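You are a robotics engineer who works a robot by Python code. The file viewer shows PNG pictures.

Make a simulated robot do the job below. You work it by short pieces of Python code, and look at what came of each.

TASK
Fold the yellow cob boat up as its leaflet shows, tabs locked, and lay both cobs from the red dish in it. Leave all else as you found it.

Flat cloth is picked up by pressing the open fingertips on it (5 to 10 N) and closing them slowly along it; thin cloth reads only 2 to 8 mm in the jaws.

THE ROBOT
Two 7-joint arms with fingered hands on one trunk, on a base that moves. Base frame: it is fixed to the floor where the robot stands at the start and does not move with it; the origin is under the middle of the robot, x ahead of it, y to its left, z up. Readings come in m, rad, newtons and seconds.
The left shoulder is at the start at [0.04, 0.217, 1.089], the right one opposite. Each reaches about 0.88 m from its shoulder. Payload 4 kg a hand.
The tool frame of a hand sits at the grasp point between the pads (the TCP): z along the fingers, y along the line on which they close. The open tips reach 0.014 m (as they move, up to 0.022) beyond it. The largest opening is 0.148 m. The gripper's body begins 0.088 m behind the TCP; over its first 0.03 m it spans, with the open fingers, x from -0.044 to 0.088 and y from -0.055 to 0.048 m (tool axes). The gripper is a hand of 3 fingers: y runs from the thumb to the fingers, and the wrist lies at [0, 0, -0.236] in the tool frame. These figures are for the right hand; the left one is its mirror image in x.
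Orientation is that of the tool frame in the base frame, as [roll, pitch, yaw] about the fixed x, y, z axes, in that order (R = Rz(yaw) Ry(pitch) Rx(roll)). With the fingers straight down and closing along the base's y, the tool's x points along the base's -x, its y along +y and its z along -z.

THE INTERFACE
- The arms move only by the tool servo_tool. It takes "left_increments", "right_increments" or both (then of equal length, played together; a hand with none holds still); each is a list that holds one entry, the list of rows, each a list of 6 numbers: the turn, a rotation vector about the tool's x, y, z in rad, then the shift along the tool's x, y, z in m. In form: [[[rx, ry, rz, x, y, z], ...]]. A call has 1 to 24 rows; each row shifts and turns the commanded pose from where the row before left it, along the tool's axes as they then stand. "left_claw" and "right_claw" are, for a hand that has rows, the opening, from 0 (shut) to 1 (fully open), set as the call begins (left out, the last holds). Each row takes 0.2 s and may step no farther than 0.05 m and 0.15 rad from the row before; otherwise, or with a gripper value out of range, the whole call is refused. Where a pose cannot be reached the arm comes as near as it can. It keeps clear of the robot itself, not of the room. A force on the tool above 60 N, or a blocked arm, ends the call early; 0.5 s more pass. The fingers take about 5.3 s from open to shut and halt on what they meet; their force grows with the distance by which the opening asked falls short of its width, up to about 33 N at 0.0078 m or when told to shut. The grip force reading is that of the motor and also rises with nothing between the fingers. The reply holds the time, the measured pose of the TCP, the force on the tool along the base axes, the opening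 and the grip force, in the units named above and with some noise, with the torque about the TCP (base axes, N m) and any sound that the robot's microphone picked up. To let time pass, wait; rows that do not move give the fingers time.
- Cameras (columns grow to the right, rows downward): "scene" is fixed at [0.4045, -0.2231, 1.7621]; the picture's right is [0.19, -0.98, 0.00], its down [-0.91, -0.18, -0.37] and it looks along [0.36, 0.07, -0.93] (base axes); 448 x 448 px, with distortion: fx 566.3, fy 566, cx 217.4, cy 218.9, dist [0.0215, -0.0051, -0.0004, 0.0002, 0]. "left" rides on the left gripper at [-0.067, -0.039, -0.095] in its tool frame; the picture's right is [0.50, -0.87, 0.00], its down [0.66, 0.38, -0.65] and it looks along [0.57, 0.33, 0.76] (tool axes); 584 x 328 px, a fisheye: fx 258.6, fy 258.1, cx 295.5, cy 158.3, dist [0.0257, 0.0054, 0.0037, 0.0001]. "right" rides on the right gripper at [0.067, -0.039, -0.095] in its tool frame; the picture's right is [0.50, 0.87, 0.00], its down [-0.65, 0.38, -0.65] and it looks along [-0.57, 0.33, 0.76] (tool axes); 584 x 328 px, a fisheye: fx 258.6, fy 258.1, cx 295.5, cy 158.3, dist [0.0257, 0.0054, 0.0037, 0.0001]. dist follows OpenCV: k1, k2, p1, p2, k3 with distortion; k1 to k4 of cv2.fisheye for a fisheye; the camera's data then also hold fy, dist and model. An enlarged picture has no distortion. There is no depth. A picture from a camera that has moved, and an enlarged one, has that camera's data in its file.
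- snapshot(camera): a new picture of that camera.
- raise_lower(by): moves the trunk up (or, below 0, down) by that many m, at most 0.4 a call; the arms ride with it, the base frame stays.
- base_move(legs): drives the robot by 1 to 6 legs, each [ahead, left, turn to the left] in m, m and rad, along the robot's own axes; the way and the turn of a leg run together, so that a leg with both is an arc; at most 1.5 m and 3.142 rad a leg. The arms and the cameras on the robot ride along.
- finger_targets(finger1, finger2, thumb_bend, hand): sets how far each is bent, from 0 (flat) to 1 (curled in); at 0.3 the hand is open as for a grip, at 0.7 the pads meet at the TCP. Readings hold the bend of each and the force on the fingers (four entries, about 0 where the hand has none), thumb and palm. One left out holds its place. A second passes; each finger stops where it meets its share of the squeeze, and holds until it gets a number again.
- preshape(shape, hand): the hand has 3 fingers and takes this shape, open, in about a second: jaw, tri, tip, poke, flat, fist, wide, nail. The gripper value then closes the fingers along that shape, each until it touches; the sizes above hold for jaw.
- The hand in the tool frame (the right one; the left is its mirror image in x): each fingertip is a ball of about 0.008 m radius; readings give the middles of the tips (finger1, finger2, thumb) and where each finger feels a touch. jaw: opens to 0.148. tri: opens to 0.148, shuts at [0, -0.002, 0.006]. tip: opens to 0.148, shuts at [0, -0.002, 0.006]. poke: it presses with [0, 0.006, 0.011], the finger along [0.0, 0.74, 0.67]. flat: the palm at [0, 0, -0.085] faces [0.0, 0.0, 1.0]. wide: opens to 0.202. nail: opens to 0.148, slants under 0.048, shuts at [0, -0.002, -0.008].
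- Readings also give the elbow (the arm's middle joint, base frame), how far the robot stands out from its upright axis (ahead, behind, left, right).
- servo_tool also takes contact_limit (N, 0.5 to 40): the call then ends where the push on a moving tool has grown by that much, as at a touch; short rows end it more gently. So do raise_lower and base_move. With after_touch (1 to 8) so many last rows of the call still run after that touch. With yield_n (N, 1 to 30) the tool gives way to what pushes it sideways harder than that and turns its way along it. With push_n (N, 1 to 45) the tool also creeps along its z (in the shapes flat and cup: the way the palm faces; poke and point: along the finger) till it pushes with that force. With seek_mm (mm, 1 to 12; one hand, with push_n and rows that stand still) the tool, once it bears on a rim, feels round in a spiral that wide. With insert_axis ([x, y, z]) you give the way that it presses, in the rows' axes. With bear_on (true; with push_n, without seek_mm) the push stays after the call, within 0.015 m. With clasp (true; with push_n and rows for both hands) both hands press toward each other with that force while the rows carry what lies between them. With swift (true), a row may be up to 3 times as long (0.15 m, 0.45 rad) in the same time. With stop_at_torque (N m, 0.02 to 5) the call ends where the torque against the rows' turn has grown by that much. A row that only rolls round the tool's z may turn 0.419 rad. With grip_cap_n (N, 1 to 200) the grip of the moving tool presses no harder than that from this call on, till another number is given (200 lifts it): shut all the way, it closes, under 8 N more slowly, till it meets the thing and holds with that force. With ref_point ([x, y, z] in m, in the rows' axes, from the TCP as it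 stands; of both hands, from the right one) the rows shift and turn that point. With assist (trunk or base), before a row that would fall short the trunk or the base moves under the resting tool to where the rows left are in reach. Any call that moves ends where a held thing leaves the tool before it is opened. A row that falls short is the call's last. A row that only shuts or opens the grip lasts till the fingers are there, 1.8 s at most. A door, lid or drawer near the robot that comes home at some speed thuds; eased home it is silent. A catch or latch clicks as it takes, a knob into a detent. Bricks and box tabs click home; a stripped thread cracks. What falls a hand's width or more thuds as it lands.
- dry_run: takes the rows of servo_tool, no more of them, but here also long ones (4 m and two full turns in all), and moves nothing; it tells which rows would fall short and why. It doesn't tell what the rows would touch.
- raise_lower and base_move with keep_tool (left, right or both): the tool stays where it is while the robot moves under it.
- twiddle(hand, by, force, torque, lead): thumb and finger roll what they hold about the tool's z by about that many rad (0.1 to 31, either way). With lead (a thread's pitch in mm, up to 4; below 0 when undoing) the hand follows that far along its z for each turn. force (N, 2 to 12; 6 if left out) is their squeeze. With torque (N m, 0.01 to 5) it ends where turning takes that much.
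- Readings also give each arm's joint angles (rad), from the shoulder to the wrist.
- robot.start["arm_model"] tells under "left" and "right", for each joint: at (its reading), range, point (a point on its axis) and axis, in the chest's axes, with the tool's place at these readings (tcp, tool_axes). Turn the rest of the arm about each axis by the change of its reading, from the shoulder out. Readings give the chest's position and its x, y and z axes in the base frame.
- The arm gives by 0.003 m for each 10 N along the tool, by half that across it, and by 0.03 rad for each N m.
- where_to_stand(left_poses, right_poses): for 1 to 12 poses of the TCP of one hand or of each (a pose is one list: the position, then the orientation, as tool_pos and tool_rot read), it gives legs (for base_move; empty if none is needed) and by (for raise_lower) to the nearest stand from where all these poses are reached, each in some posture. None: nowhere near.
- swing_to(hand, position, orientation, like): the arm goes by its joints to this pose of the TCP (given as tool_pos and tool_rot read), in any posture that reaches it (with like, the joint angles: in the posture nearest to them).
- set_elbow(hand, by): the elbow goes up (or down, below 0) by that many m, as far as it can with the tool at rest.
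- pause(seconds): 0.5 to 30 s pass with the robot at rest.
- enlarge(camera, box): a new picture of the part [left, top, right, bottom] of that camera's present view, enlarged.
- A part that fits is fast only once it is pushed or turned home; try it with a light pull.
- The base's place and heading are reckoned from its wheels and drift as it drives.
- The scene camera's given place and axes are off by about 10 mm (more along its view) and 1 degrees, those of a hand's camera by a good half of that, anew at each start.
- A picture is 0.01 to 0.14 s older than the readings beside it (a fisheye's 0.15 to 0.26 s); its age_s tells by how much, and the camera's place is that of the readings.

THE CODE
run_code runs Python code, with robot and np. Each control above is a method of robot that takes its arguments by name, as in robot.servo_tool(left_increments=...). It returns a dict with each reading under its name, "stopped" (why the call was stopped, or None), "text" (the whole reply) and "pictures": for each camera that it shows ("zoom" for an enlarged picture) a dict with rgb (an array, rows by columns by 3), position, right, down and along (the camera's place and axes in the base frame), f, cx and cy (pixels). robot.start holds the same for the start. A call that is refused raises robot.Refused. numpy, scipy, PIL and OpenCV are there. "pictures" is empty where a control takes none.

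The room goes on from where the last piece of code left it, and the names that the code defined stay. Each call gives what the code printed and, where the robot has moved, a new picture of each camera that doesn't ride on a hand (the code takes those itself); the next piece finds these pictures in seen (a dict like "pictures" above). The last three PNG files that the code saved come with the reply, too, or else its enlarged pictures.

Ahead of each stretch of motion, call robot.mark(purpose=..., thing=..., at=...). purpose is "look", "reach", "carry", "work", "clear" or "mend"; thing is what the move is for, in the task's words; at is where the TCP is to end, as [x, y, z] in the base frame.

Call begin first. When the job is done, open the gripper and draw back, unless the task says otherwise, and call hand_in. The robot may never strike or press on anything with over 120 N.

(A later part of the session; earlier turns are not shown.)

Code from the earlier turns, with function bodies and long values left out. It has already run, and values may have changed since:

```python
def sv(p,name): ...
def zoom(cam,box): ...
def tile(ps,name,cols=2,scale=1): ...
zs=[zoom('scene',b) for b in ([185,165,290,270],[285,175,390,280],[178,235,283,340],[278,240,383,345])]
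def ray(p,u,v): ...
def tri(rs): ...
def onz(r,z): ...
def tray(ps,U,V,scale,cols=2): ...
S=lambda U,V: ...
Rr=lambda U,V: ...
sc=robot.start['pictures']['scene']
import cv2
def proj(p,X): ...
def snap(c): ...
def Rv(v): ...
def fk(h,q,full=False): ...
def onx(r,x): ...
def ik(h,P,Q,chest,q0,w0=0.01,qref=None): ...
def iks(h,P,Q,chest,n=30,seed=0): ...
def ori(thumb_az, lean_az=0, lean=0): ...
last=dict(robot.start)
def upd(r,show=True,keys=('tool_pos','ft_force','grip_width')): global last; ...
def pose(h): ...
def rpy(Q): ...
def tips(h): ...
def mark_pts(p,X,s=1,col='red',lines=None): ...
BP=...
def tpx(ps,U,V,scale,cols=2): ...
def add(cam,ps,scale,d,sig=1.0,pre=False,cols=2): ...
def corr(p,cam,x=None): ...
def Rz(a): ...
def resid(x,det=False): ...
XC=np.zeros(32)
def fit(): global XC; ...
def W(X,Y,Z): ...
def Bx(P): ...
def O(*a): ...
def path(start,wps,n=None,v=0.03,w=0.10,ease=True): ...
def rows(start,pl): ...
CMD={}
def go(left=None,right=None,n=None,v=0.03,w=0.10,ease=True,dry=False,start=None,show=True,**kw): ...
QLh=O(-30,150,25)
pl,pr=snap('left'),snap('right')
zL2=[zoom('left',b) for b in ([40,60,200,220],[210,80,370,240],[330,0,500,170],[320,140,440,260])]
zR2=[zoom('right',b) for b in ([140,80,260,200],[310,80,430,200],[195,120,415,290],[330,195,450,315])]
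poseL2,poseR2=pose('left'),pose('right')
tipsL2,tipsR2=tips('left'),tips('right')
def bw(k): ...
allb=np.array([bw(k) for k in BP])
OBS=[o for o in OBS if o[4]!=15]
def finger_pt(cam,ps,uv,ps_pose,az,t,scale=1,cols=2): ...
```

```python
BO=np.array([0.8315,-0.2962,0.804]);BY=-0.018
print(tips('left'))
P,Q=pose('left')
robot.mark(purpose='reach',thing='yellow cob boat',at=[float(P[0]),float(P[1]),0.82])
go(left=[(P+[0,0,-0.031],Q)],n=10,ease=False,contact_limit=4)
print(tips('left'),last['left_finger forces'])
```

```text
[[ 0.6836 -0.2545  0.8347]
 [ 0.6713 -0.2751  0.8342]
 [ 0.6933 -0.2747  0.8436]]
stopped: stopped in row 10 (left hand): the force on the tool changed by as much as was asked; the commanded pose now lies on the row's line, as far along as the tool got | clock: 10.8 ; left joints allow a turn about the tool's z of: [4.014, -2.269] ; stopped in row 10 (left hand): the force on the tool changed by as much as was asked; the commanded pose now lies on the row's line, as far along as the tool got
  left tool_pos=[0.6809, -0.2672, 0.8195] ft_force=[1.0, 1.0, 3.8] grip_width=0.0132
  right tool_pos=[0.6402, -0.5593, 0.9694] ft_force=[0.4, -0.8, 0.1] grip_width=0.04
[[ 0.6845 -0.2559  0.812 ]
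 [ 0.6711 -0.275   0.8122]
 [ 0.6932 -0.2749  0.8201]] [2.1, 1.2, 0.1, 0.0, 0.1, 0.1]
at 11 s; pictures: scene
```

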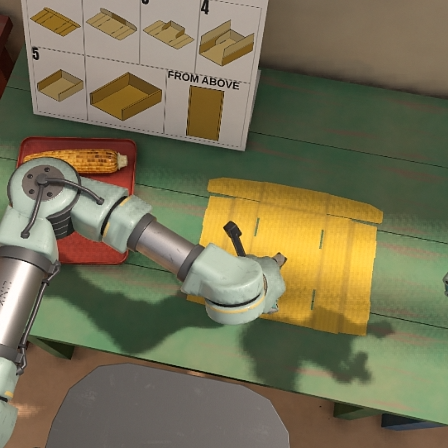

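```python
def fl(v): return [float(x) for x in v]
def bear(h,N,n=3):
    P,Q=pose(h)
    return upd(robot.servo_tool(**{h+'_increments':[[[0]*6]*n]},push_n=N,bear_on=True,insert_axis=fl(Q.T@[0,0,-1])))
robot.mark(purpose='work',thing='yellow cob boat',at=fl(pose('left')[0]))
try: bear('left',14,5)
except robot.Refused as e: print('refused',e)
ch=np.array(last['chest position'])
Pt,Qt=W(25,-20,95),O(0,0,7)
q1,e=ik('right',Pt,Qt,ch,np.array([1.8,.45,-1.85,1.2,-1.8,1.8,.2]));print(q1,e)
robot.mark(purpose='reach',thing='end wall of the yellow cob boat',at=fl(Pt))
try: upd(robot.swing_to(hand='right',position=fl(Pt),orientation=rpy(Qt),like=fl(q1)))
except robot.Refused as e: print('refused',e)
print(last['right_joint angles'],last['chest position'])
```

```text
stopped: None | clock: 12.3 ; left joints allow a turn about the tool's z of: [4.014, -2.269]
  left tool_pos=[0.6808, -0.2672, 0.8185] ft_force=[-1.8, 4.0, 13.9] grip_width=0.0139
  right tool_pos=[0.6384, -0.5598, 0.9701] ft_force=[-0.1, -0.8, -0.3] grip_width=0.04
[ 1.7796  0.3075 -1.8967  1.0287 -1.7848  1.8836  0.0807] 4.66348092741941e-05
stopped: None | clock: 17.7
  left tool_pos=[0.6807, -0.2674, 0.8204] ft_force=[-2.0, 0.7, 13.9] grip_width=0.0134
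  right tool_pos=[0.8561, -0.3164, 0.8987] ft_force=[0.6, -1.1, 0.0] grip_width=0.04
[1.791, 0.312, -1.888, 1.058, -1.791, 1.887, 0.101] [0.2646, -0.167, 1.0875]
at 18 s; pictures: scene
```

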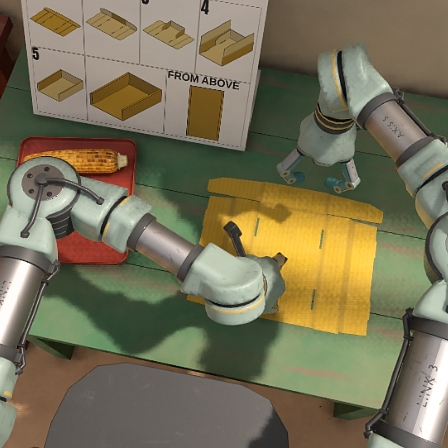

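```python
def outline():
    h=[(-211.3,0),(-211.3,107.2),(-205.2,153.6),(-6.4,153.5),(0,107.1),(0,61.4),(1,157.5),(5,161.7),(25,161.7),(35.6,136.8),(42.1,61.1),(42.1,0)]
    return np.array([W(x,y,0) for x,y in h]+[W(x,-y,0) for x,y in h[::-1]])
def look(lines=None,cams=('left','right'),s=2,name='h.png',marks=False):
    ps=[corr(snap(c),c) for c in cams]
    tile([mark_pts(p,np.r_[tips('left'),tips('right')] if marks else None,s,lines=lines) for p in ps],name,cols=1);return ps
ps=look([outline()],marks=True)
```

```text
at 18 s; pictures: h.png
```

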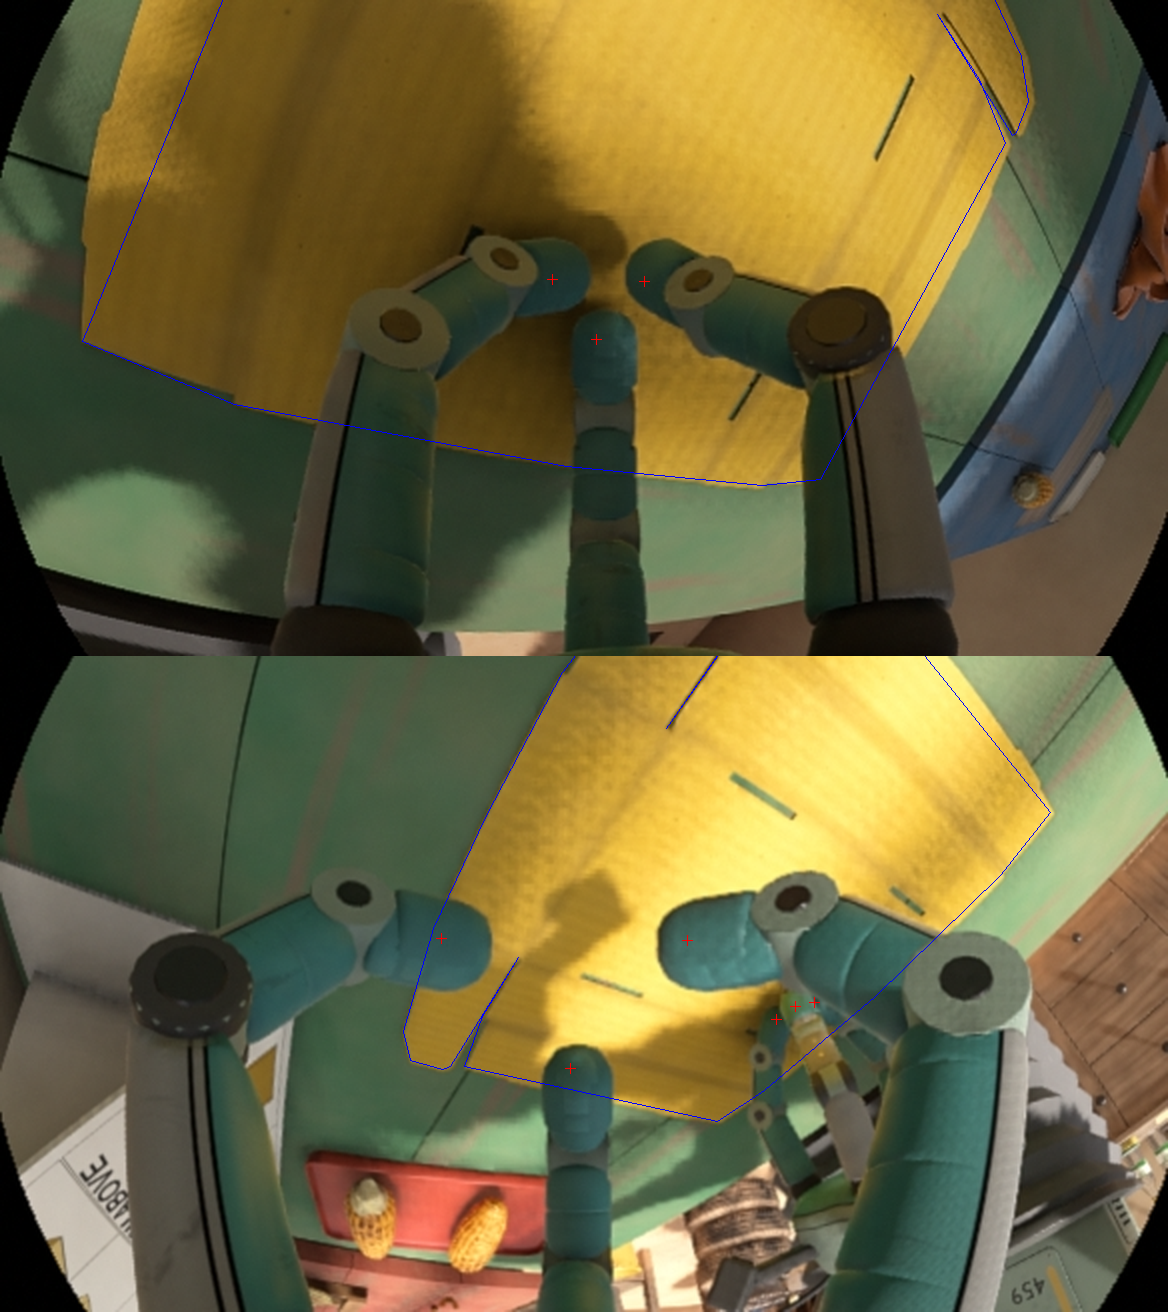

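```python
TH=np.array([0,-0.028,-0.0084])
def at(tip,X,Y,Z,Q): return (W(X,Y,Z)-Q@tip,Q)
def st(h):
    print(h,'tips(box mm)',Bx(tips(h)).round(1).tolist(),'F',last[h+'_ft_force'],'T',last[h+'_wrist_torque'],'ff',last[h+'_finger forces'],[l for l in last['text'].split('\n') if l.startswith(h) and 'touch' in l])
Qn=O(0,0,7)
robot.mark(purpose='reach',thing='end wall of the yellow cob boat',at=fl(at(TH,57,-15,6.5,Qn)[0]))
go(right=[at(TH,57,-15,16,Qn)],v=0.02,show=False)
go(right=[at(TH,57,-15,2,Qn)],n=12,ease=False,contact_limit=3)
st('right')
tile([zoom('right',[150,60,350,260])],'a.png',cols=1,scale=1.5)
```

```text
stopped: None | clock: 22.6 ; right joints allow a turn about the tool's z of: [2.967, -3.142]
  left tool_pos=[0.6817, -0.2657, 0.8192] ft_force=[-0.3, 1.6, 15.8] grip_width=0.0137
  right tool_pos=[0.8608, -0.3103, 0.8014] ft_force=[-0.2, 0.0, 3.4] grip_width=0.0401
right tips(box mm) [[16.0, -37.5, 7.3], [16.7, 9.7, 7.4], [57.3, -12.9, 2.4]] F [-0.2, 0.0, 3.4] T [0.02, -0.12, 0.0] ff [0.0, 0.0, 0.1, 0.0, 2.6, 0.1] ['right_touch: [-, -, [0.0001, -0.0271, -0.0019]]']
at 23 s; pictures: scene, a.png
```

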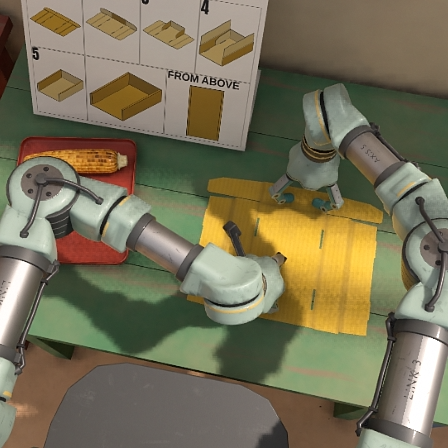

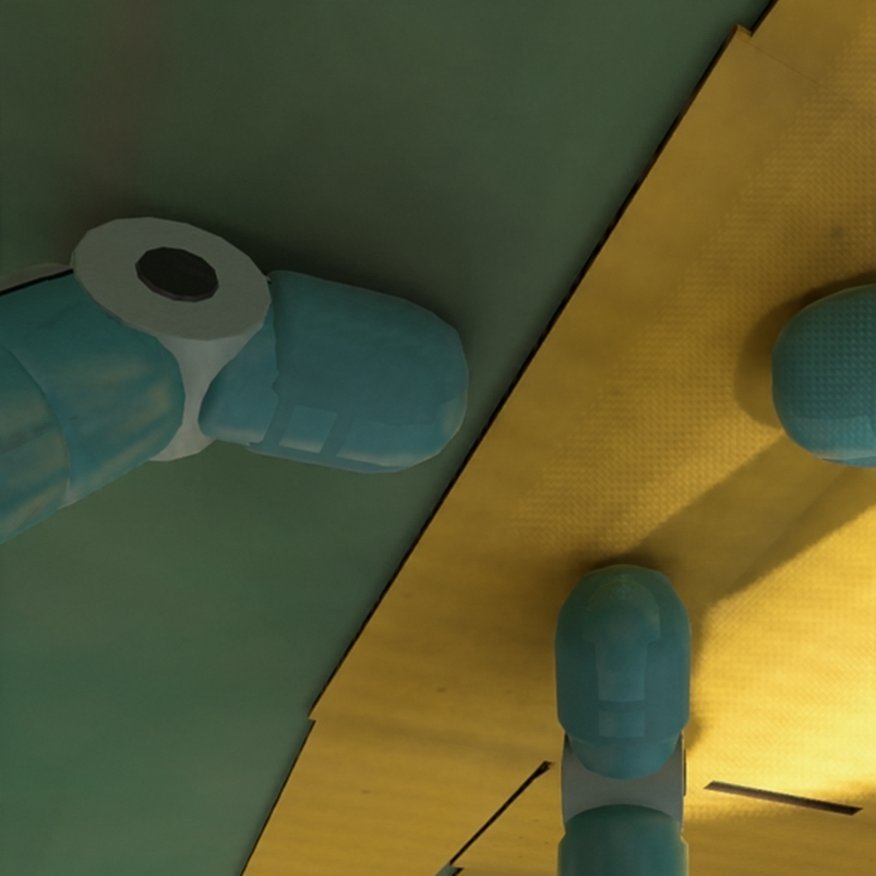

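```python
robot.mark(purpose='work',thing='end wall of the yellow cob boat',at=fl(at(TH,44,-15,2.2,Qn)[0]))
go(right=[at(TH,45,-15,2.2,Qn)],n=6,ease=False,start=CMD,contact_limit=8)
st('right')
tile([zoom('right',[150,60,350,260])],'a.png',cols=1,scale=1.5)
```

```text
stopped: None | clock: 24.5 ; right joints allow a turn about the tool's z of: [2.793, -3.142]
  left tool_pos=[0.6815, -0.266, 0.8194] ft_force=[-2.3, 2.4, 15.7] grip_width=0.0137
  right tool_pos=[0.8509, -0.3101, 0.8032] ft_force=[3.7, -0.4, 1.6] grip_width=0.0409
right tips(box mm) [[6.0, -37.5, 9.1], [6.8, 9.7, 9.1], [50.8, -13.8, 3.1]] F [3.7, -0.4, 1.6] T [-0.04, -0.08, -0.01] ff [0.1, 0.0, 0.0, 0.0, 5.1, 0.0] ['right_touch: [-, -, [-0.0013, -0.028, -0.0004]]']
at 24 s; pictures: scene, a.png
```

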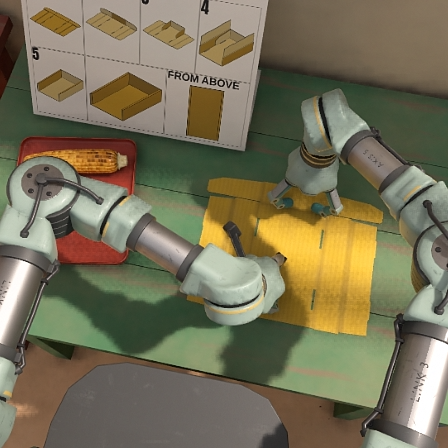

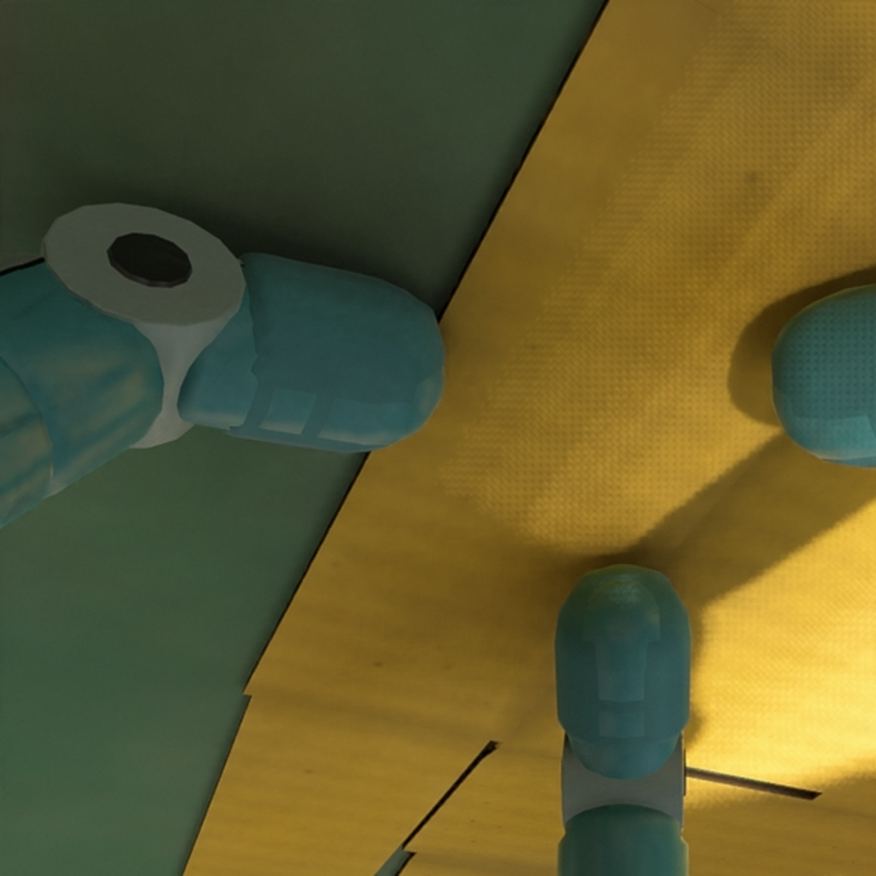

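```python
upd(robot.pause(seconds=1.0),False);st('right');print(last['text'])
zq=[zoom('right',[200,100,280,180]),zoom('right',[180,190,260,270]),zoom('right',[290,200,360,270]),zoom('right',[230,0,330,90])]
tile(zq,'a.png')
```

```text
right tips(box mm) [[5.4, -38.0, 9.3], [6.2, 9.2, 9.3], [48.6, -14.2, 3.3]] F [5.7, 1.1, 2.3] T [-0.02, -0.07, 0.02] ff [0.0, 0.0, 0.1, 0.0, 7.2, 0.1] ['right_touch: [-, -, [-0.001, -0.0258, 0.0008]]']
clock: 25.5
left_tool_pos: [0.6815, -0.2657, 0.8197]
left_tool_rot: [-2.704, -0.001, -2.114]
left_ft_force: [-1.2, 2.8, 14.4]
left_mean force: [-1.98, 2.38, 15.64]
left_still pressing with: 14
left_wrist_torque: [0.05, 0.07, -0.02]
left_grip_width: 0.0128
left_finger_force: 0.1
left_shape: jaw
left_bend: [0.66, 0.66, 0.66]
left_finger forces: [8.3, 6.4, 0.0, 0.0, 0.0, 0.1]
left_fingertips: [[-0.0125, 0.0071, 0.0055], [0.0129, 0.007, 0.0071], [0.0002, -0.0134, 0.0055]]
left_touch: [[-0.0094, 0.0109, 0.0163], [0.0101, 0.0103, 0.0162], -]
left_joint angles: [1.501, 0.099, -1.681, 2.035, -2.651, 1.723, 0.923]
left_elbow: [0.6662, 0.0554, 1.0596]
right_tool_pos: [0.8503, -0.3106, 0.8034]
right_tool_rot: [3.03, 0.0, -1.586]
right_ft_force: [5.7, 1.1, 2.3]
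right_mean force: [5.06, 0.9, 2.38]
right_wrist_torque: [-0.02, -0.07, 0.02]
right_grip_width: 0.0405
right_finger_force: 0.0
right_shape: nail
right_bend: [0.63, 0.63, 0.52]
right_finger forces: [0.0, 0.0, 0.1, 0.0, 7.2, 0.1]
right_fingertips: [[0.0239, 0.0147, -0.0083], [-0.0233, 0.0138, -0.0084], [0.0002, -0.0289, -0.0072]]
right_touch: [-, -, [-0.001, -0.0258, 0.0008]]
right_joint angles: [1.625, 0.325, -1.873, 1.108, -1.836, 1.702, 0.232]
right_elbow: [0.6541, -0.4764, 1.0994]
trunk travel left (down, up): [-0.258, 0.248]
robot x, y, heading: [0.262, -0.1658, -0.006]
stands out: [0.672, 0.276, 0.289, 0.384]
chest position: [0.2643, -0.1672, 1.0882]
chest axes: [[1.0, -0.0042, -0.0042], [0.0042, 1.0, 0.0001], [0.0042, -0.0001, 1.0]]
at 25 s; pictures: scene, a.png
```

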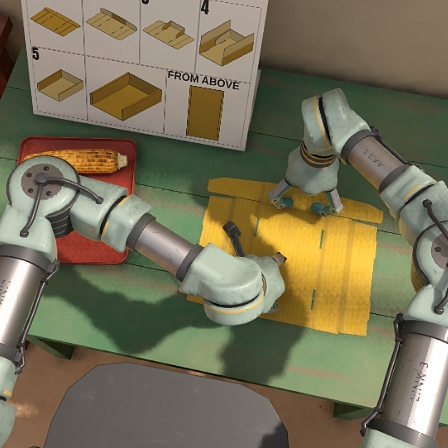

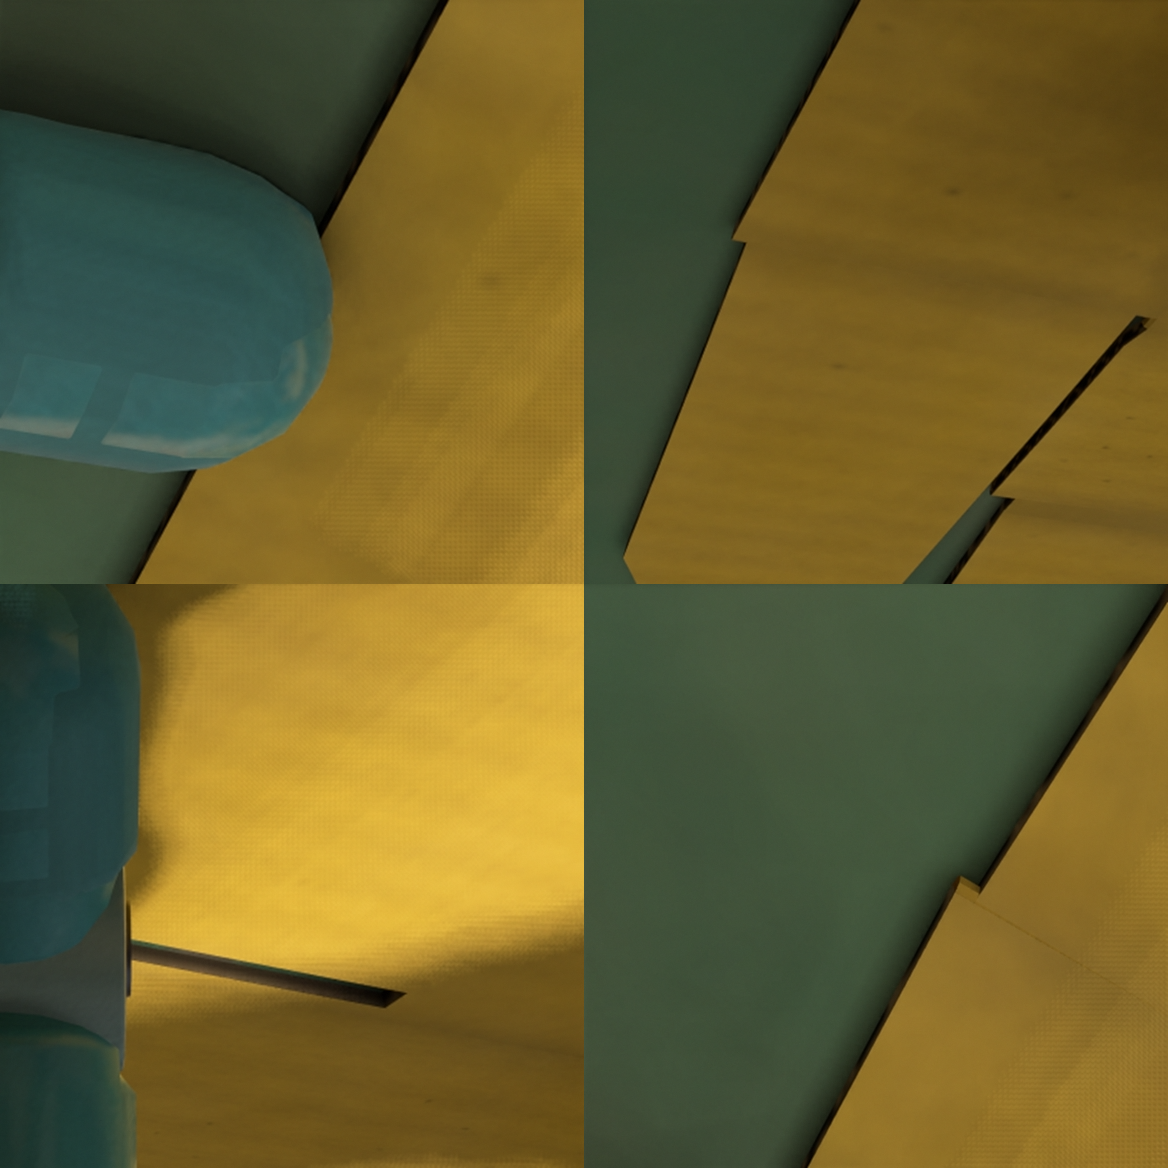

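```python
robot.mark(purpose='work',thing='end wall of the yellow cob boat',at=fl(at(TH,39,-15,13,Qn)[0]))
go(right=[at(TH,42,-15,2.2,Qn),at(TH,41,-15,6,Qn),at(TH,39,-15,13,Qn)],n=8,ease=False,start=CMD)
st('right')
tile([zoom('right',[150,60,350,260])],'a.png',cols=1,scale=1.5)
```

```text
stopped: None | clock: 27.7 ; right joints allow a turn about the tool's z of: [2.793, -3.142]
  left tool_pos=[0.6807, -0.2681, 0.8201] ft_force=[-5.3, 2.6, 14.7] grip_width=0.0118
  right tool_pos=[0.8447, -0.3141, 0.8117] ft_force=[9.4, -2.5, -0.4] grip_width=0.0404
right tips(box mm) [[-0.1, -41.6, 17.5], [0.7, 5.6, 17.6], [40.9, -17.7, 13.4]] F [9.4, -2.5, -0.4] T [-0.01, -0.01, -0.04] ff [0.0, 0.0, 0.1, 0.1, 8.5, 0.1] ['right_touch: [-, -, [-0.0036, -0.0216, -0.0012]]']
at 28 s; pictures: scene, a.png
```

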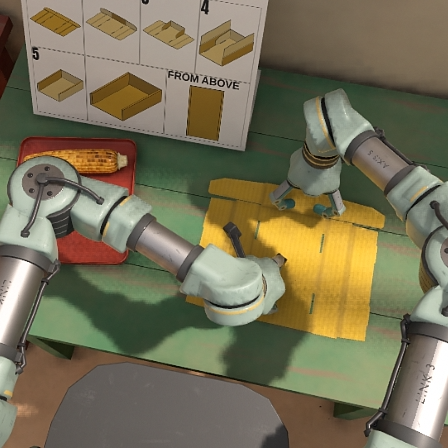

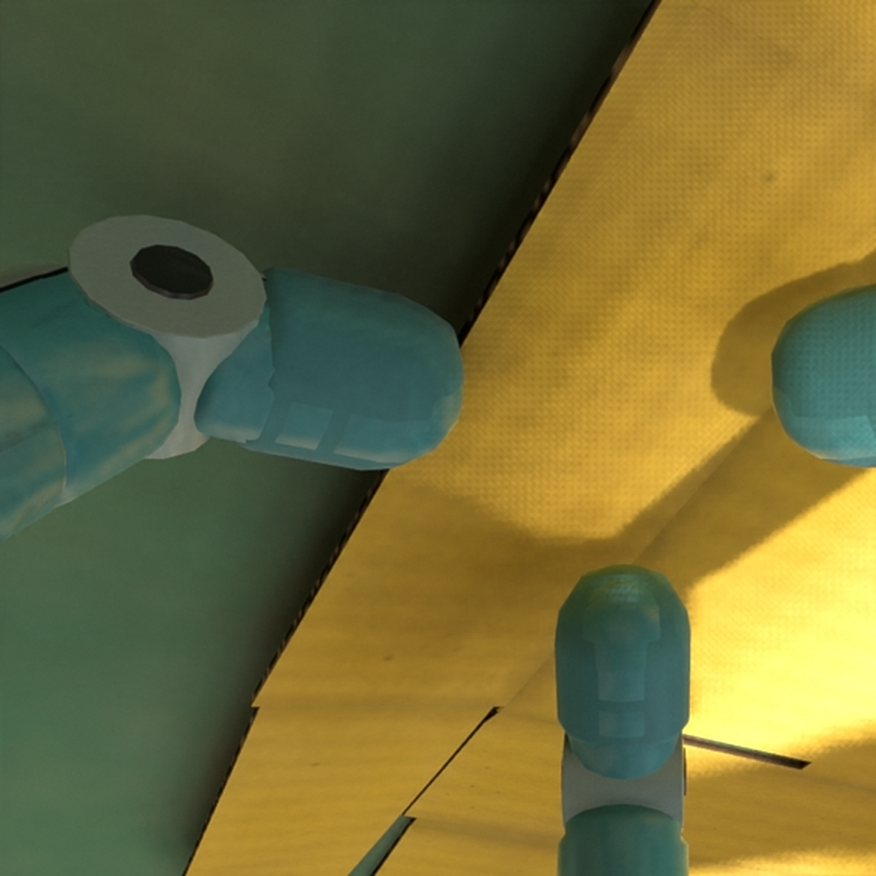

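```python
from scipy import ndimage as ndi
SL={'LF':(-49.7,58.7),'LN':(-161.9,58.7),'RF':(-49.7,-58.7),'RN':(-161.9,-58.7)}
def topview(p,Z=0,x0=-260,x1=80,y0=-190,y1=190,s=3):
    X,Y=np.meshgrid(x1-np.arange((x1-x0)*s)/s,y1-np.arange((y1-y0)*s)/s,indexing='ij')
    Pw=BO+np.stack([X,Y,X*0+Z],-1).reshape(-1,3)@Rz(BY).T/1000
    uv=proj(p,Pw).reshape(*X.shape,2).astype(np.float32)
    return cv2.remap(p['rgb'],uv[...,0],uv[...,1],cv2.INTER_LINEAR),X,Y
def zat(cam,Pw,half=38):
    c=corr(sc if cam=='scene' else snap(cam),cam);u,v=proj(c,Pw)[0];w_,h_=(448,448) if cam=='scene' else (584,328)
    u=np.clip(u,half,w_-half);v=np.clip(v,half,h_-half)
    return corr(zoom(cam,[int(u-half),int(v-half),int(u+half),int(v+half)]),cam)
def slots(names):
    out={};ims=[]
    for k in names:
        x,y=SL[k];p=zat('scene',W(x,y,0))
        im,X,Y=topview(p,0,int(x)-35,int(x)+35,int(y)-25,int(y)+25,4);f=im.astype(float)
        m=~((f[...,0]>f[...,1]*1.08)&(f[...,0]>f[...,2]*1.8)&(f[...,0]>70))
        lab,n=ndi.label(m)
        for i in range(1,n+1):
            k_=lab==i
            if 32<np.ptp(X[k_])<40 and np.ptp(Y[k_])<9: out[k]=np.array([(X[k_].max()+X[k_].min())/2,Y[k_].mean()])
        ims.append(im)
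    return out,ims
def refit(obs):
    global BO,BY
    A=np.array([a for a,b in obs],float);B=np.array([b for a,b in obs],float);a=A-A.mean(0);b=B-B.mean(0)
    th=np.arctan2((a[:,0]*b[:,1]-a[:,1]*b[:,0]).sum(),(a*b).sum());t=B.mean(0)-Rz(th)[:2,:2]@A.mean(0)
    print('shift',t,'turn deg',np.degrees(th),'res',np.abs(B-A@Rz(th)[:2,:2].T-t).max())
    BO=W(t[0],t[1],0);BY+=th
for k,(a,b) in {'RN':((887,1120),(905,989)),'RF':((898,473),(914,352))}.items():
    print('at start',k,np.mean([Bx(onz(ray(corr(tpx(zs,*u,1.5)[0],'scene'),*tpx(zs,*u,1.5)[1]),BO[2])) for u in (a,b)],0))
o,ims=slots(['RF','RN']);print(o)
refit([(SL[k],v) for k,v in o.items()]);print(BO,BY)
st('right');print(Bx(CMD['right'][0]+CMD['right'][1]@TH))
ps=look([outline()],marks=True)
```

```text
at start RN [-162.8747  -59.3647    0.    ]
at start RF [-50.4032 -59.8554   0.    ]
{'RF': array([-57.625 , -61.4941]), 'RN': array([-170.125 ,  -59.0011])}
shift [-6.8005 -3.9059] turn deg -1.2694553057972695 res 0.16376907180588773
[ 0.8246 -0.3     0.804 ] -0.04015617479307381
right tips(box mm) [[7.5, -37.5, 17.5], [7.3, 9.7, 17.6], [48.0, -12.8, 13.4]] F [9.4, -2.5, -0.4] T [-0.01, -0.01, -0.04] ff [0.0, 0.0, 0.1, 0.1, 8.5, 0.1] ['right_touch: [-, -, [-0.0036, -0.0216, -0.0012]]']
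[ 46.035  -10.0767  13.    ]
at 28 s; pictures: h.png
```

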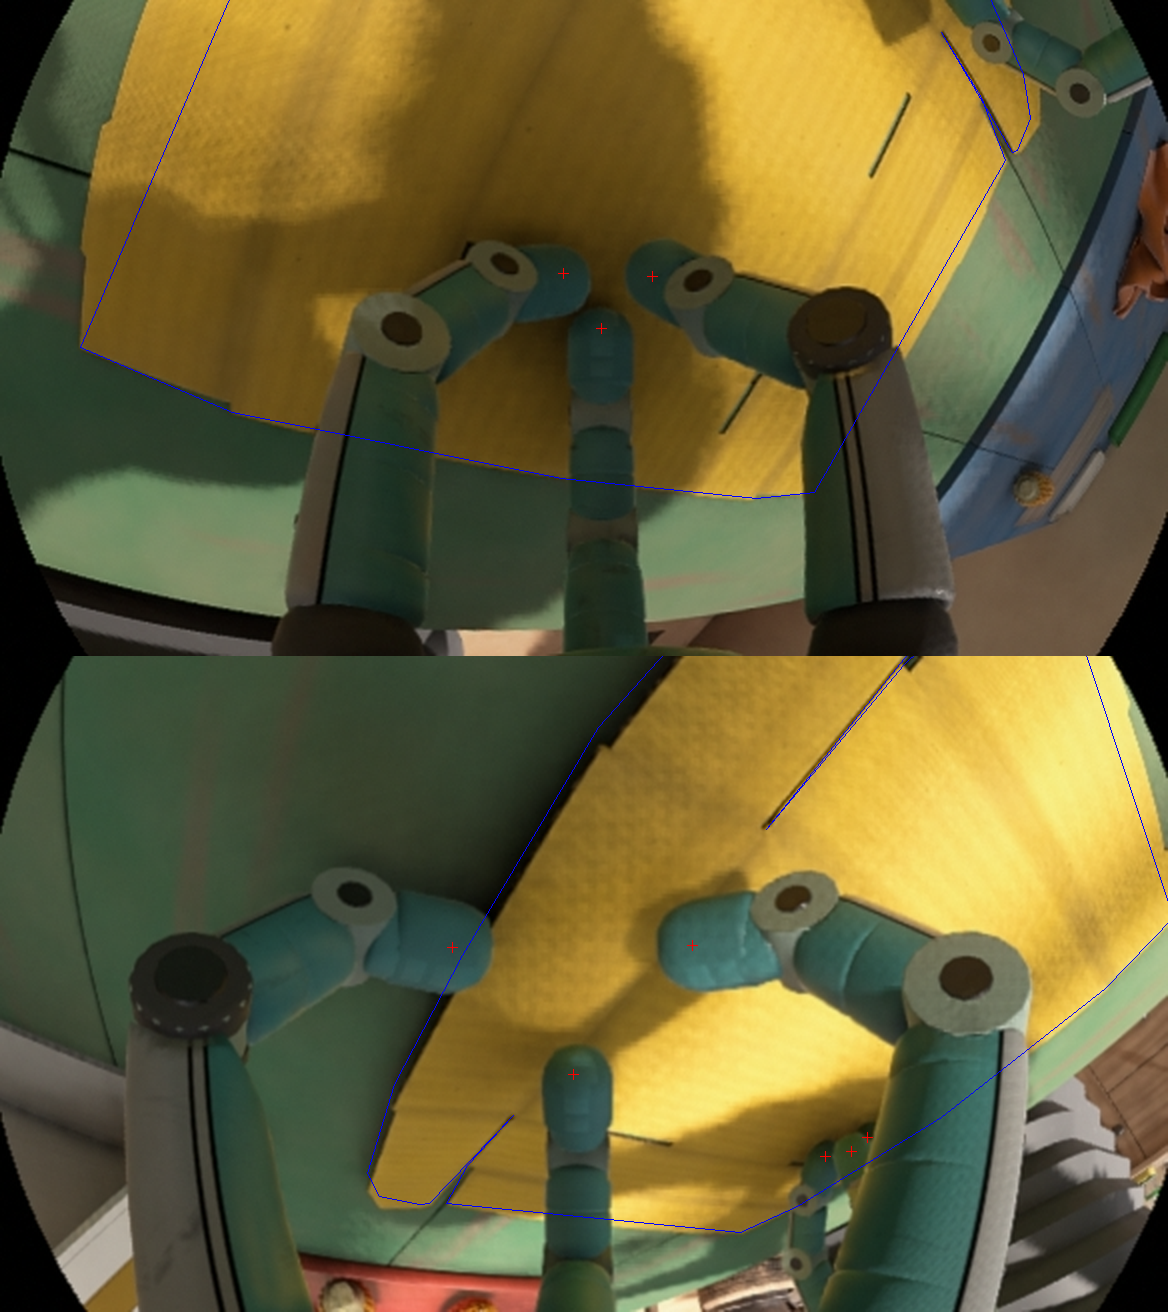

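```python
Qn=O(0,0,7)
NAIL=np.array([0,-0.0215,-0.0015])
HZ=-3.3
def arc(tip,a,r,Y=-11,Q=None): return at(tip,r*np.cos(np.radians(a)),Y,HZ+r*np.sin(np.radians(a)),Qn if Q is None else Q)
robot.mark(purpose='work',thing='end wall of the yellow cob boat',at=fl(arc(NAIL,65,41)[0]))
go(right=[arc(NAIL,a,41.0) for a in (22,30,40,50,58,65)],n=9,ease=False,start=CMD)
st('right')
ps=look()
```

```text
stopped: None | clock: 30.2 ; right joints allow a turn about the tool's z of: [3.142, -3.316]
  left tool_pos=[0.681, -0.2668, 0.819] ft_force=[-3.4, 0.3, 15.5] grip_width=0.0131
  right tool_pos=[0.8222, -0.3104, 0.8413] ft_force=[3.9, -1.9, 3.8] grip_width=0.0405
right tips(box mm) [[-15.6, -34.5, 47.0], [-14.9, 12.7, 47.3], [25.4, -10.5, 43.0]] F [3.9, -1.9, 3.8] T [0.04, -0.08, 0.01] ff [0.1, 0.1, 0.0, 0.0, 5.7, 0.0] ['right_touch: [-, -, [0.002, -0.0206, -0.0025]]']
at 30 s; pictures: scene, h.png
```

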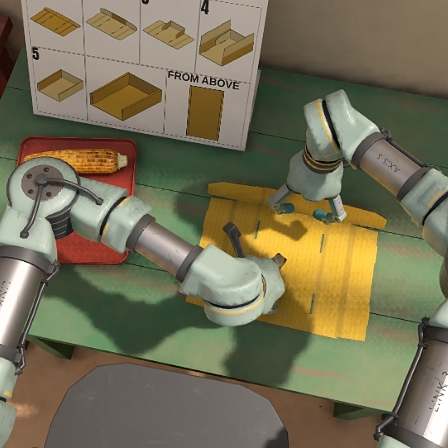

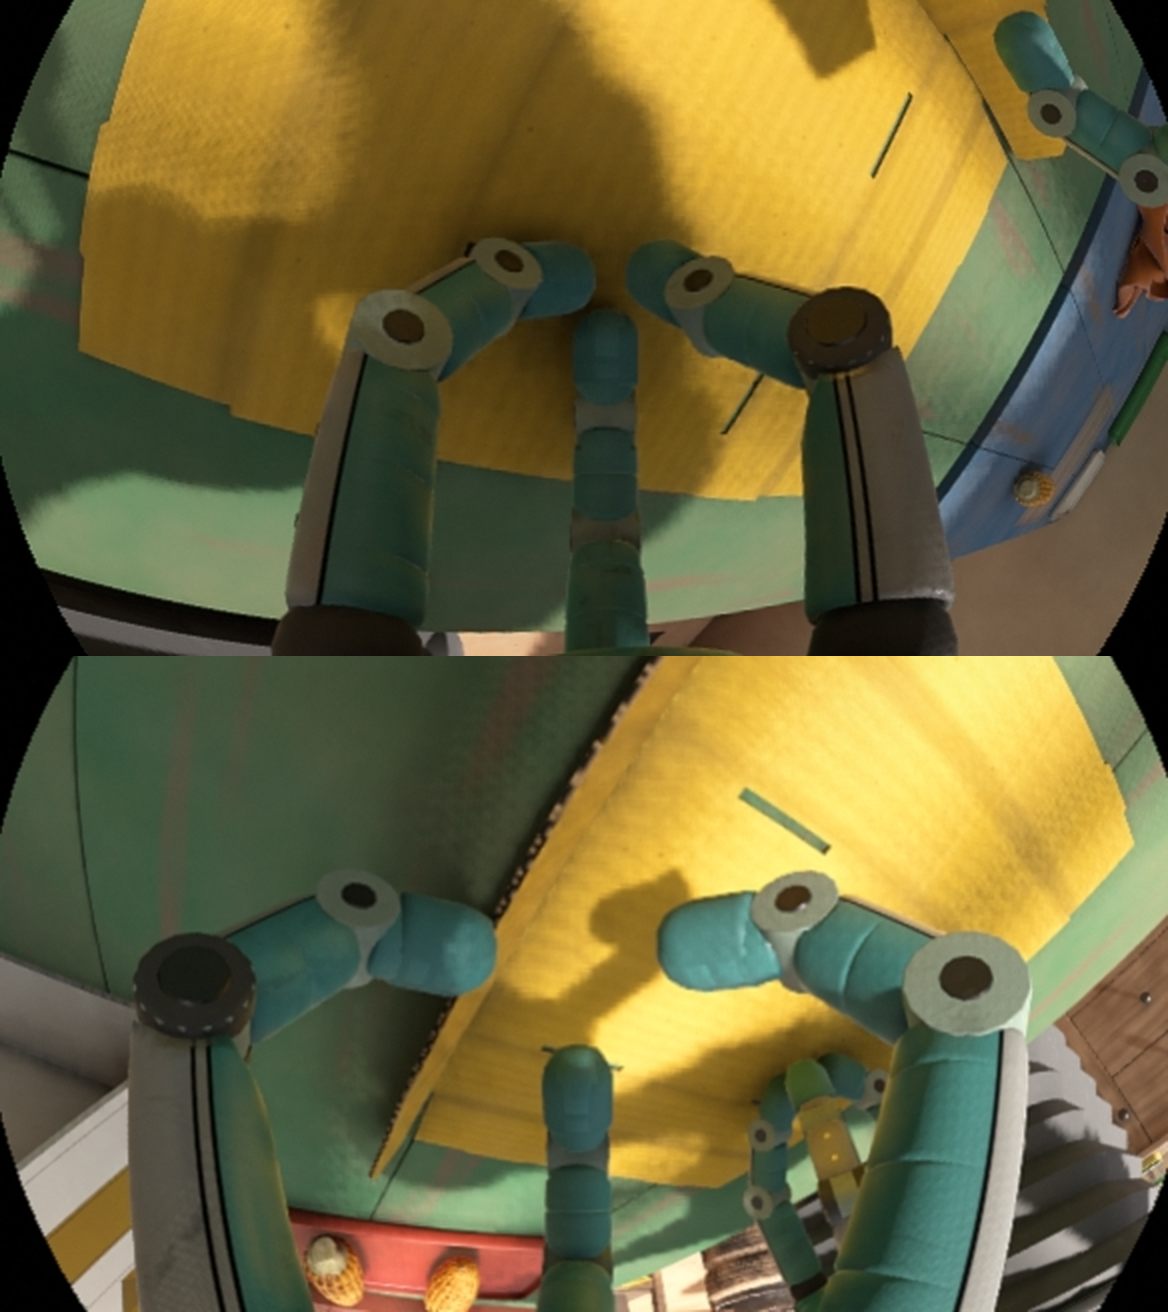

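```python
robot.mark(purpose='work',thing='end wall of the yellow cob boat',at=fl(arc(NAIL,112,40)[0]))
go(right=[arc(NAIL,a,40.0) for a in (72,80,90,100,106,112)],n=8,ease=False,start=CMD)
st('right')
ps=look()
```

```text
stopped: None | clock: 32.5 ; right joints allow a turn about the tool's z of: [2.618, -3.491]
  left tool_pos=[0.6814, -0.2673, 0.8199] ft_force=[-1.2, 0.1, 14.3] grip_width=0.0134
  right tool_pos=[0.7871, -0.3109, 0.8416] ft_force=[-3.1, -1.0, 8.5] grip_width=0.0408
right tips(box mm) [[-50.7, -36.4, 47.3], [-50.0, 10.8, 47.6], [-10.3, -12.2, 44.0]] F [-3.1, -1.0, 8.5] T [-0.03, -0.22, -0.03] ff [0.1, 0.1, 0.0, 0.1, 9.2, 0.1] ['right_touch: [-, -, [0.0057, -0.0216, -0.002]]']
at 32 s; pictures: scene, h.png
```

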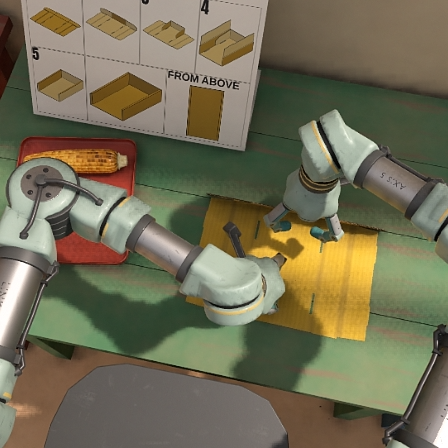

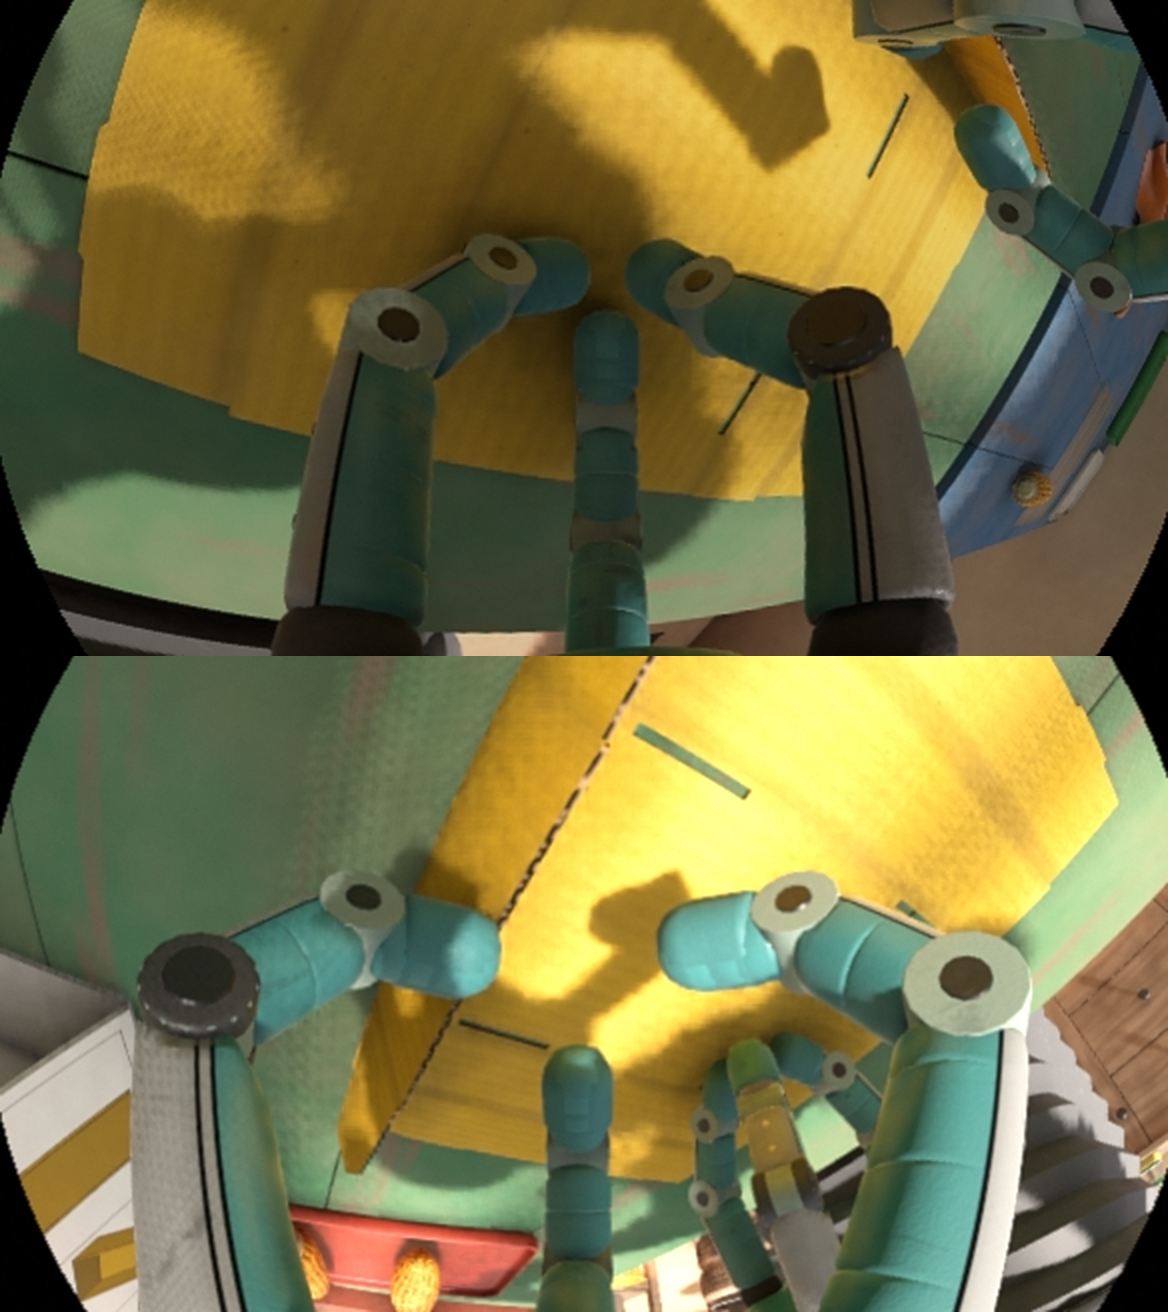

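```python
def dens(L,n=12):
    L=np.array(L,float);return np.array([W(*(a+(b-a)*t)) for a,b in zip(L[:-1],L[1:]) for t in np.linspace(0,1,n)])
def endpt(a,u,Y): a=np.radians(a);return np.array([u*np.cos(a),Y,-1+u*np.sin(a)])
def earpt(a,e,s,u,l):
    a_=np.radians(a);e=np.radians(e);n=np.array([-np.sin(a_),0,np.cos(a_)])
    return endpt(a,u,s*61.4)+l*(np.cos(e)*np.array([0,s,0])+np.sin(e)*n)
def earL(a,e,s): return dens([earpt(a,e,s,u,l) for u,l in ((1,0),(1,96),(5,100),(25,100),(35.6,75.5),(41,0))])
def endL(a): return dens([endpt(a,0,61),endpt(a,42,61),endpt(a,42,-61),endpt(a,0,-61)])
def baseL(): return dens([(0,65.5,0),(0,-65.5,0),(-211,-65.5,0),(-211,65.5,0),(0,65.5,0)])
robot.mark(purpose='clear',thing='end wall of the yellow cob boat',at=fl(at(NAIL,-6,-11,47,Qn)[0]))
go(right=[arc(NAIL,106,43.0),at(NAIL,-6,-11,47,Qn)],n=4,ease=False,start=CMD)
st('right')
ps=look([baseL()]+[endL(a) for a in (70,90)],cams=('right',))
```

```text
stopped: None | clock: 34.0 ; right joints allow a turn about the tool's z of: [2.967, -3.316]
  left tool_pos=[0.6821, -0.2672, 0.8218] ft_force=[-0.4, 1.1, 15.4] grip_width=0.0122
  right tool_pos=[0.7961, -0.3096, 0.85] ft_force=[-0.6, -1.0, 0.5] grip_width=0.0403
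right tips(box mm) [[-41.6, -34.8, 55.8], [-41.0, 12.4, 56.1], [3.3, -10.7, 48.7]] F [-0.6, -1.0, 0.5] T [-0.01, -0.03, 0.02] ff [0.0, 0.0, 0.0, 0.0, 0.0, 0.0] []
at 34 s; pictures: scene, h.png
```

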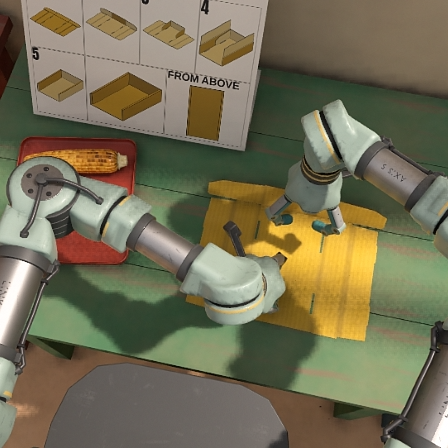

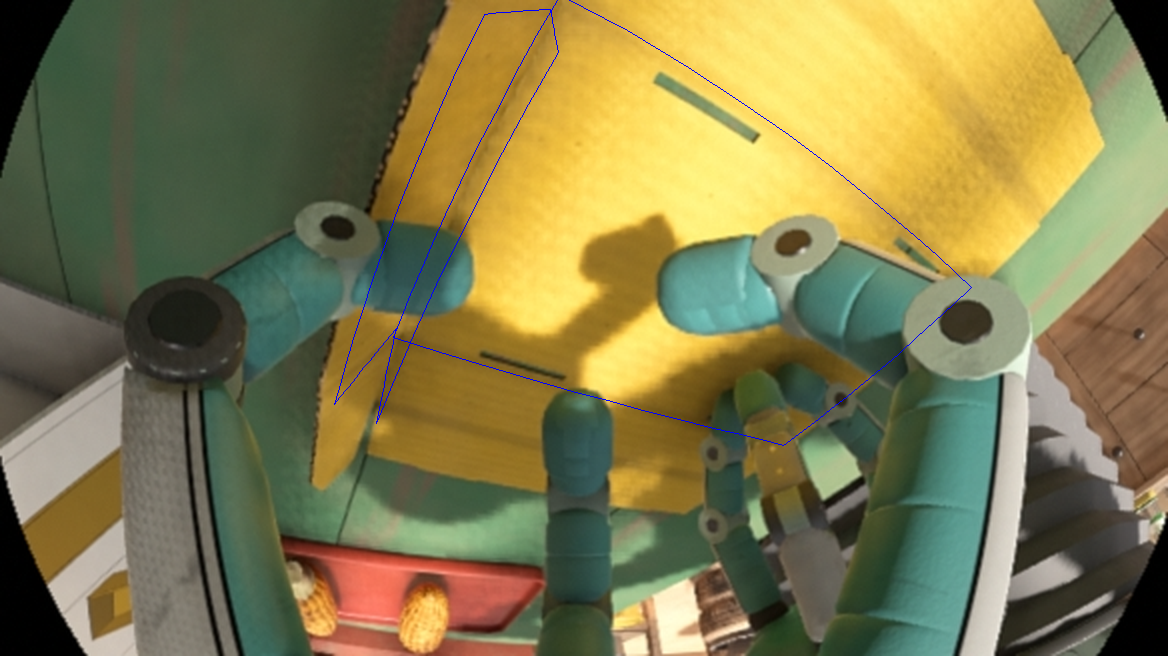

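```python
o,ims=slots(['RF','RN']);print(o)
if len(o)==2: refit([(SL[k],v) for k,v in o.items()])
za=zat('scene',W(10,-120,20),40);zb=zat('right',W(20,100,30),50)
L=[earL(a,0,s) for a in (50,60) for s in (1,-1)]
tile([mark_pts(za,None,1.6,lines=L),mark_pts(zb,None,1.25,lines=L)],'a.png')
```

```text
{'RN': array([-162.125 ,  -58.7159])}
at 34 s; pictures: a.png
```

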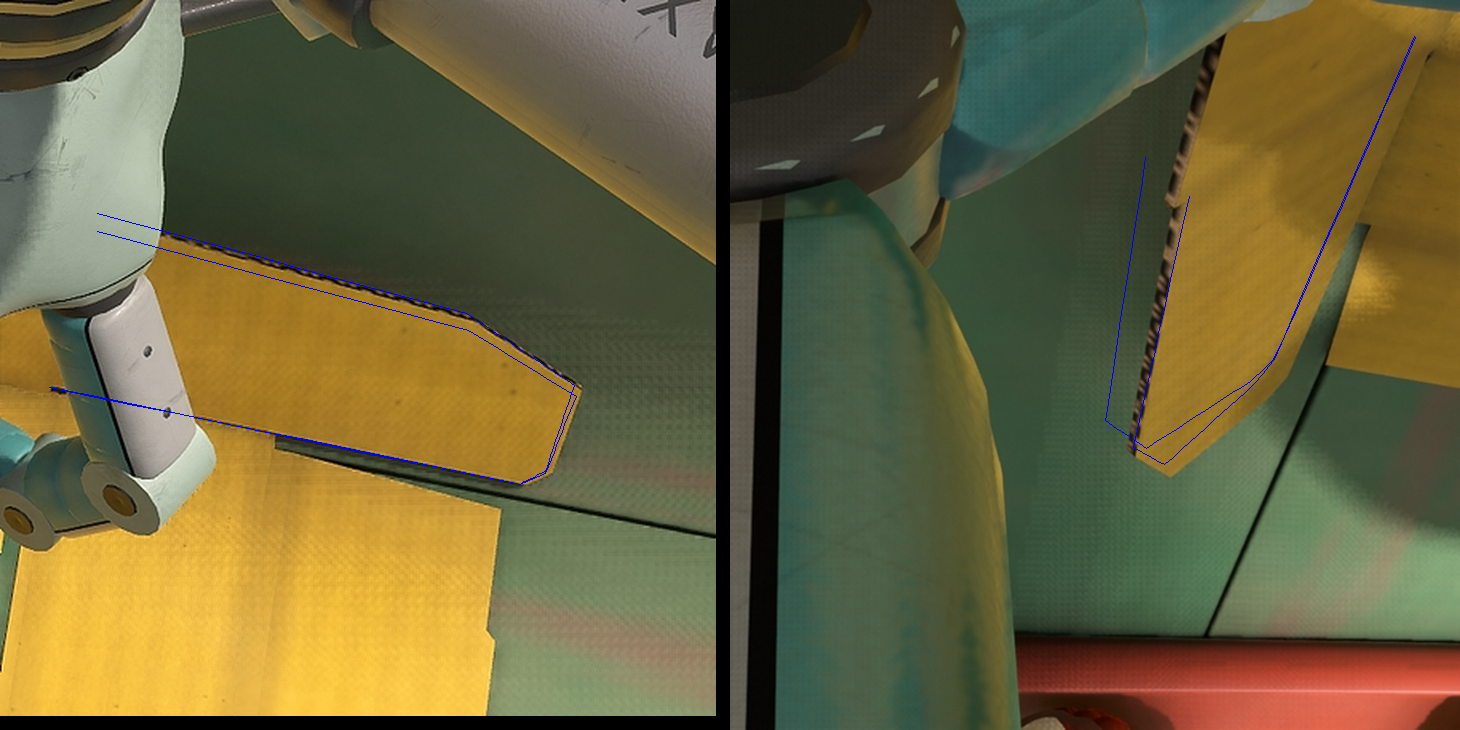

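```python
def pushE(a,u=32,off=10,Y=-11):
    a=np.radians(a);return at(TH,u*np.cos(a)+off*np.sin(a),Y,HZ+u*np.sin(a)-off*np.cos(a),Qn)
robot.mark(purpose='work',thing='end wall of the yellow cob boat',at=fl(pushE(152)[0]))
wp=[at(TH,28,-11,47,Qn),at(TH,39,-11,37,Qn),at(TH,37,-11,23,Qn)]+[pushE(a) for a in (60,80,100,120,135,145,152)]
go(right=wp,n=18,start=CMD)
st('right')
ps=look([baseL(),endL(152)],cams=('right','left'))
```

```text
stopped: None | clock: 38.4 ; right joints allow a turn about the tool's z of: [2.967, -3.491]
  left tool_pos=[0.6815, -0.2672, 0.8203] ft_force=[-3.0, 0.8, 13.0] grip_width=0.0143
  right tool_pos=[0.7762, -0.3083, 0.8222] ft_force=[7.3, -1.9, 5.9] grip_width=0.0415
right tips(box mm) [[-61.7, -34.3, 27.8], [-61.0, 12.9, 28.2], [-18.1, -10.6, 24.4]] F [7.3, -1.9, 5.9] T [-0.02, -0.13, -0.04] ff [0.0, 0.0, 0.0, 0.0, 9.7, 0.0] ['right_touch: [-, -, [0.0017, -0.0245, -0.0014]]']
at 38 s; pictures: scene, h.png
```

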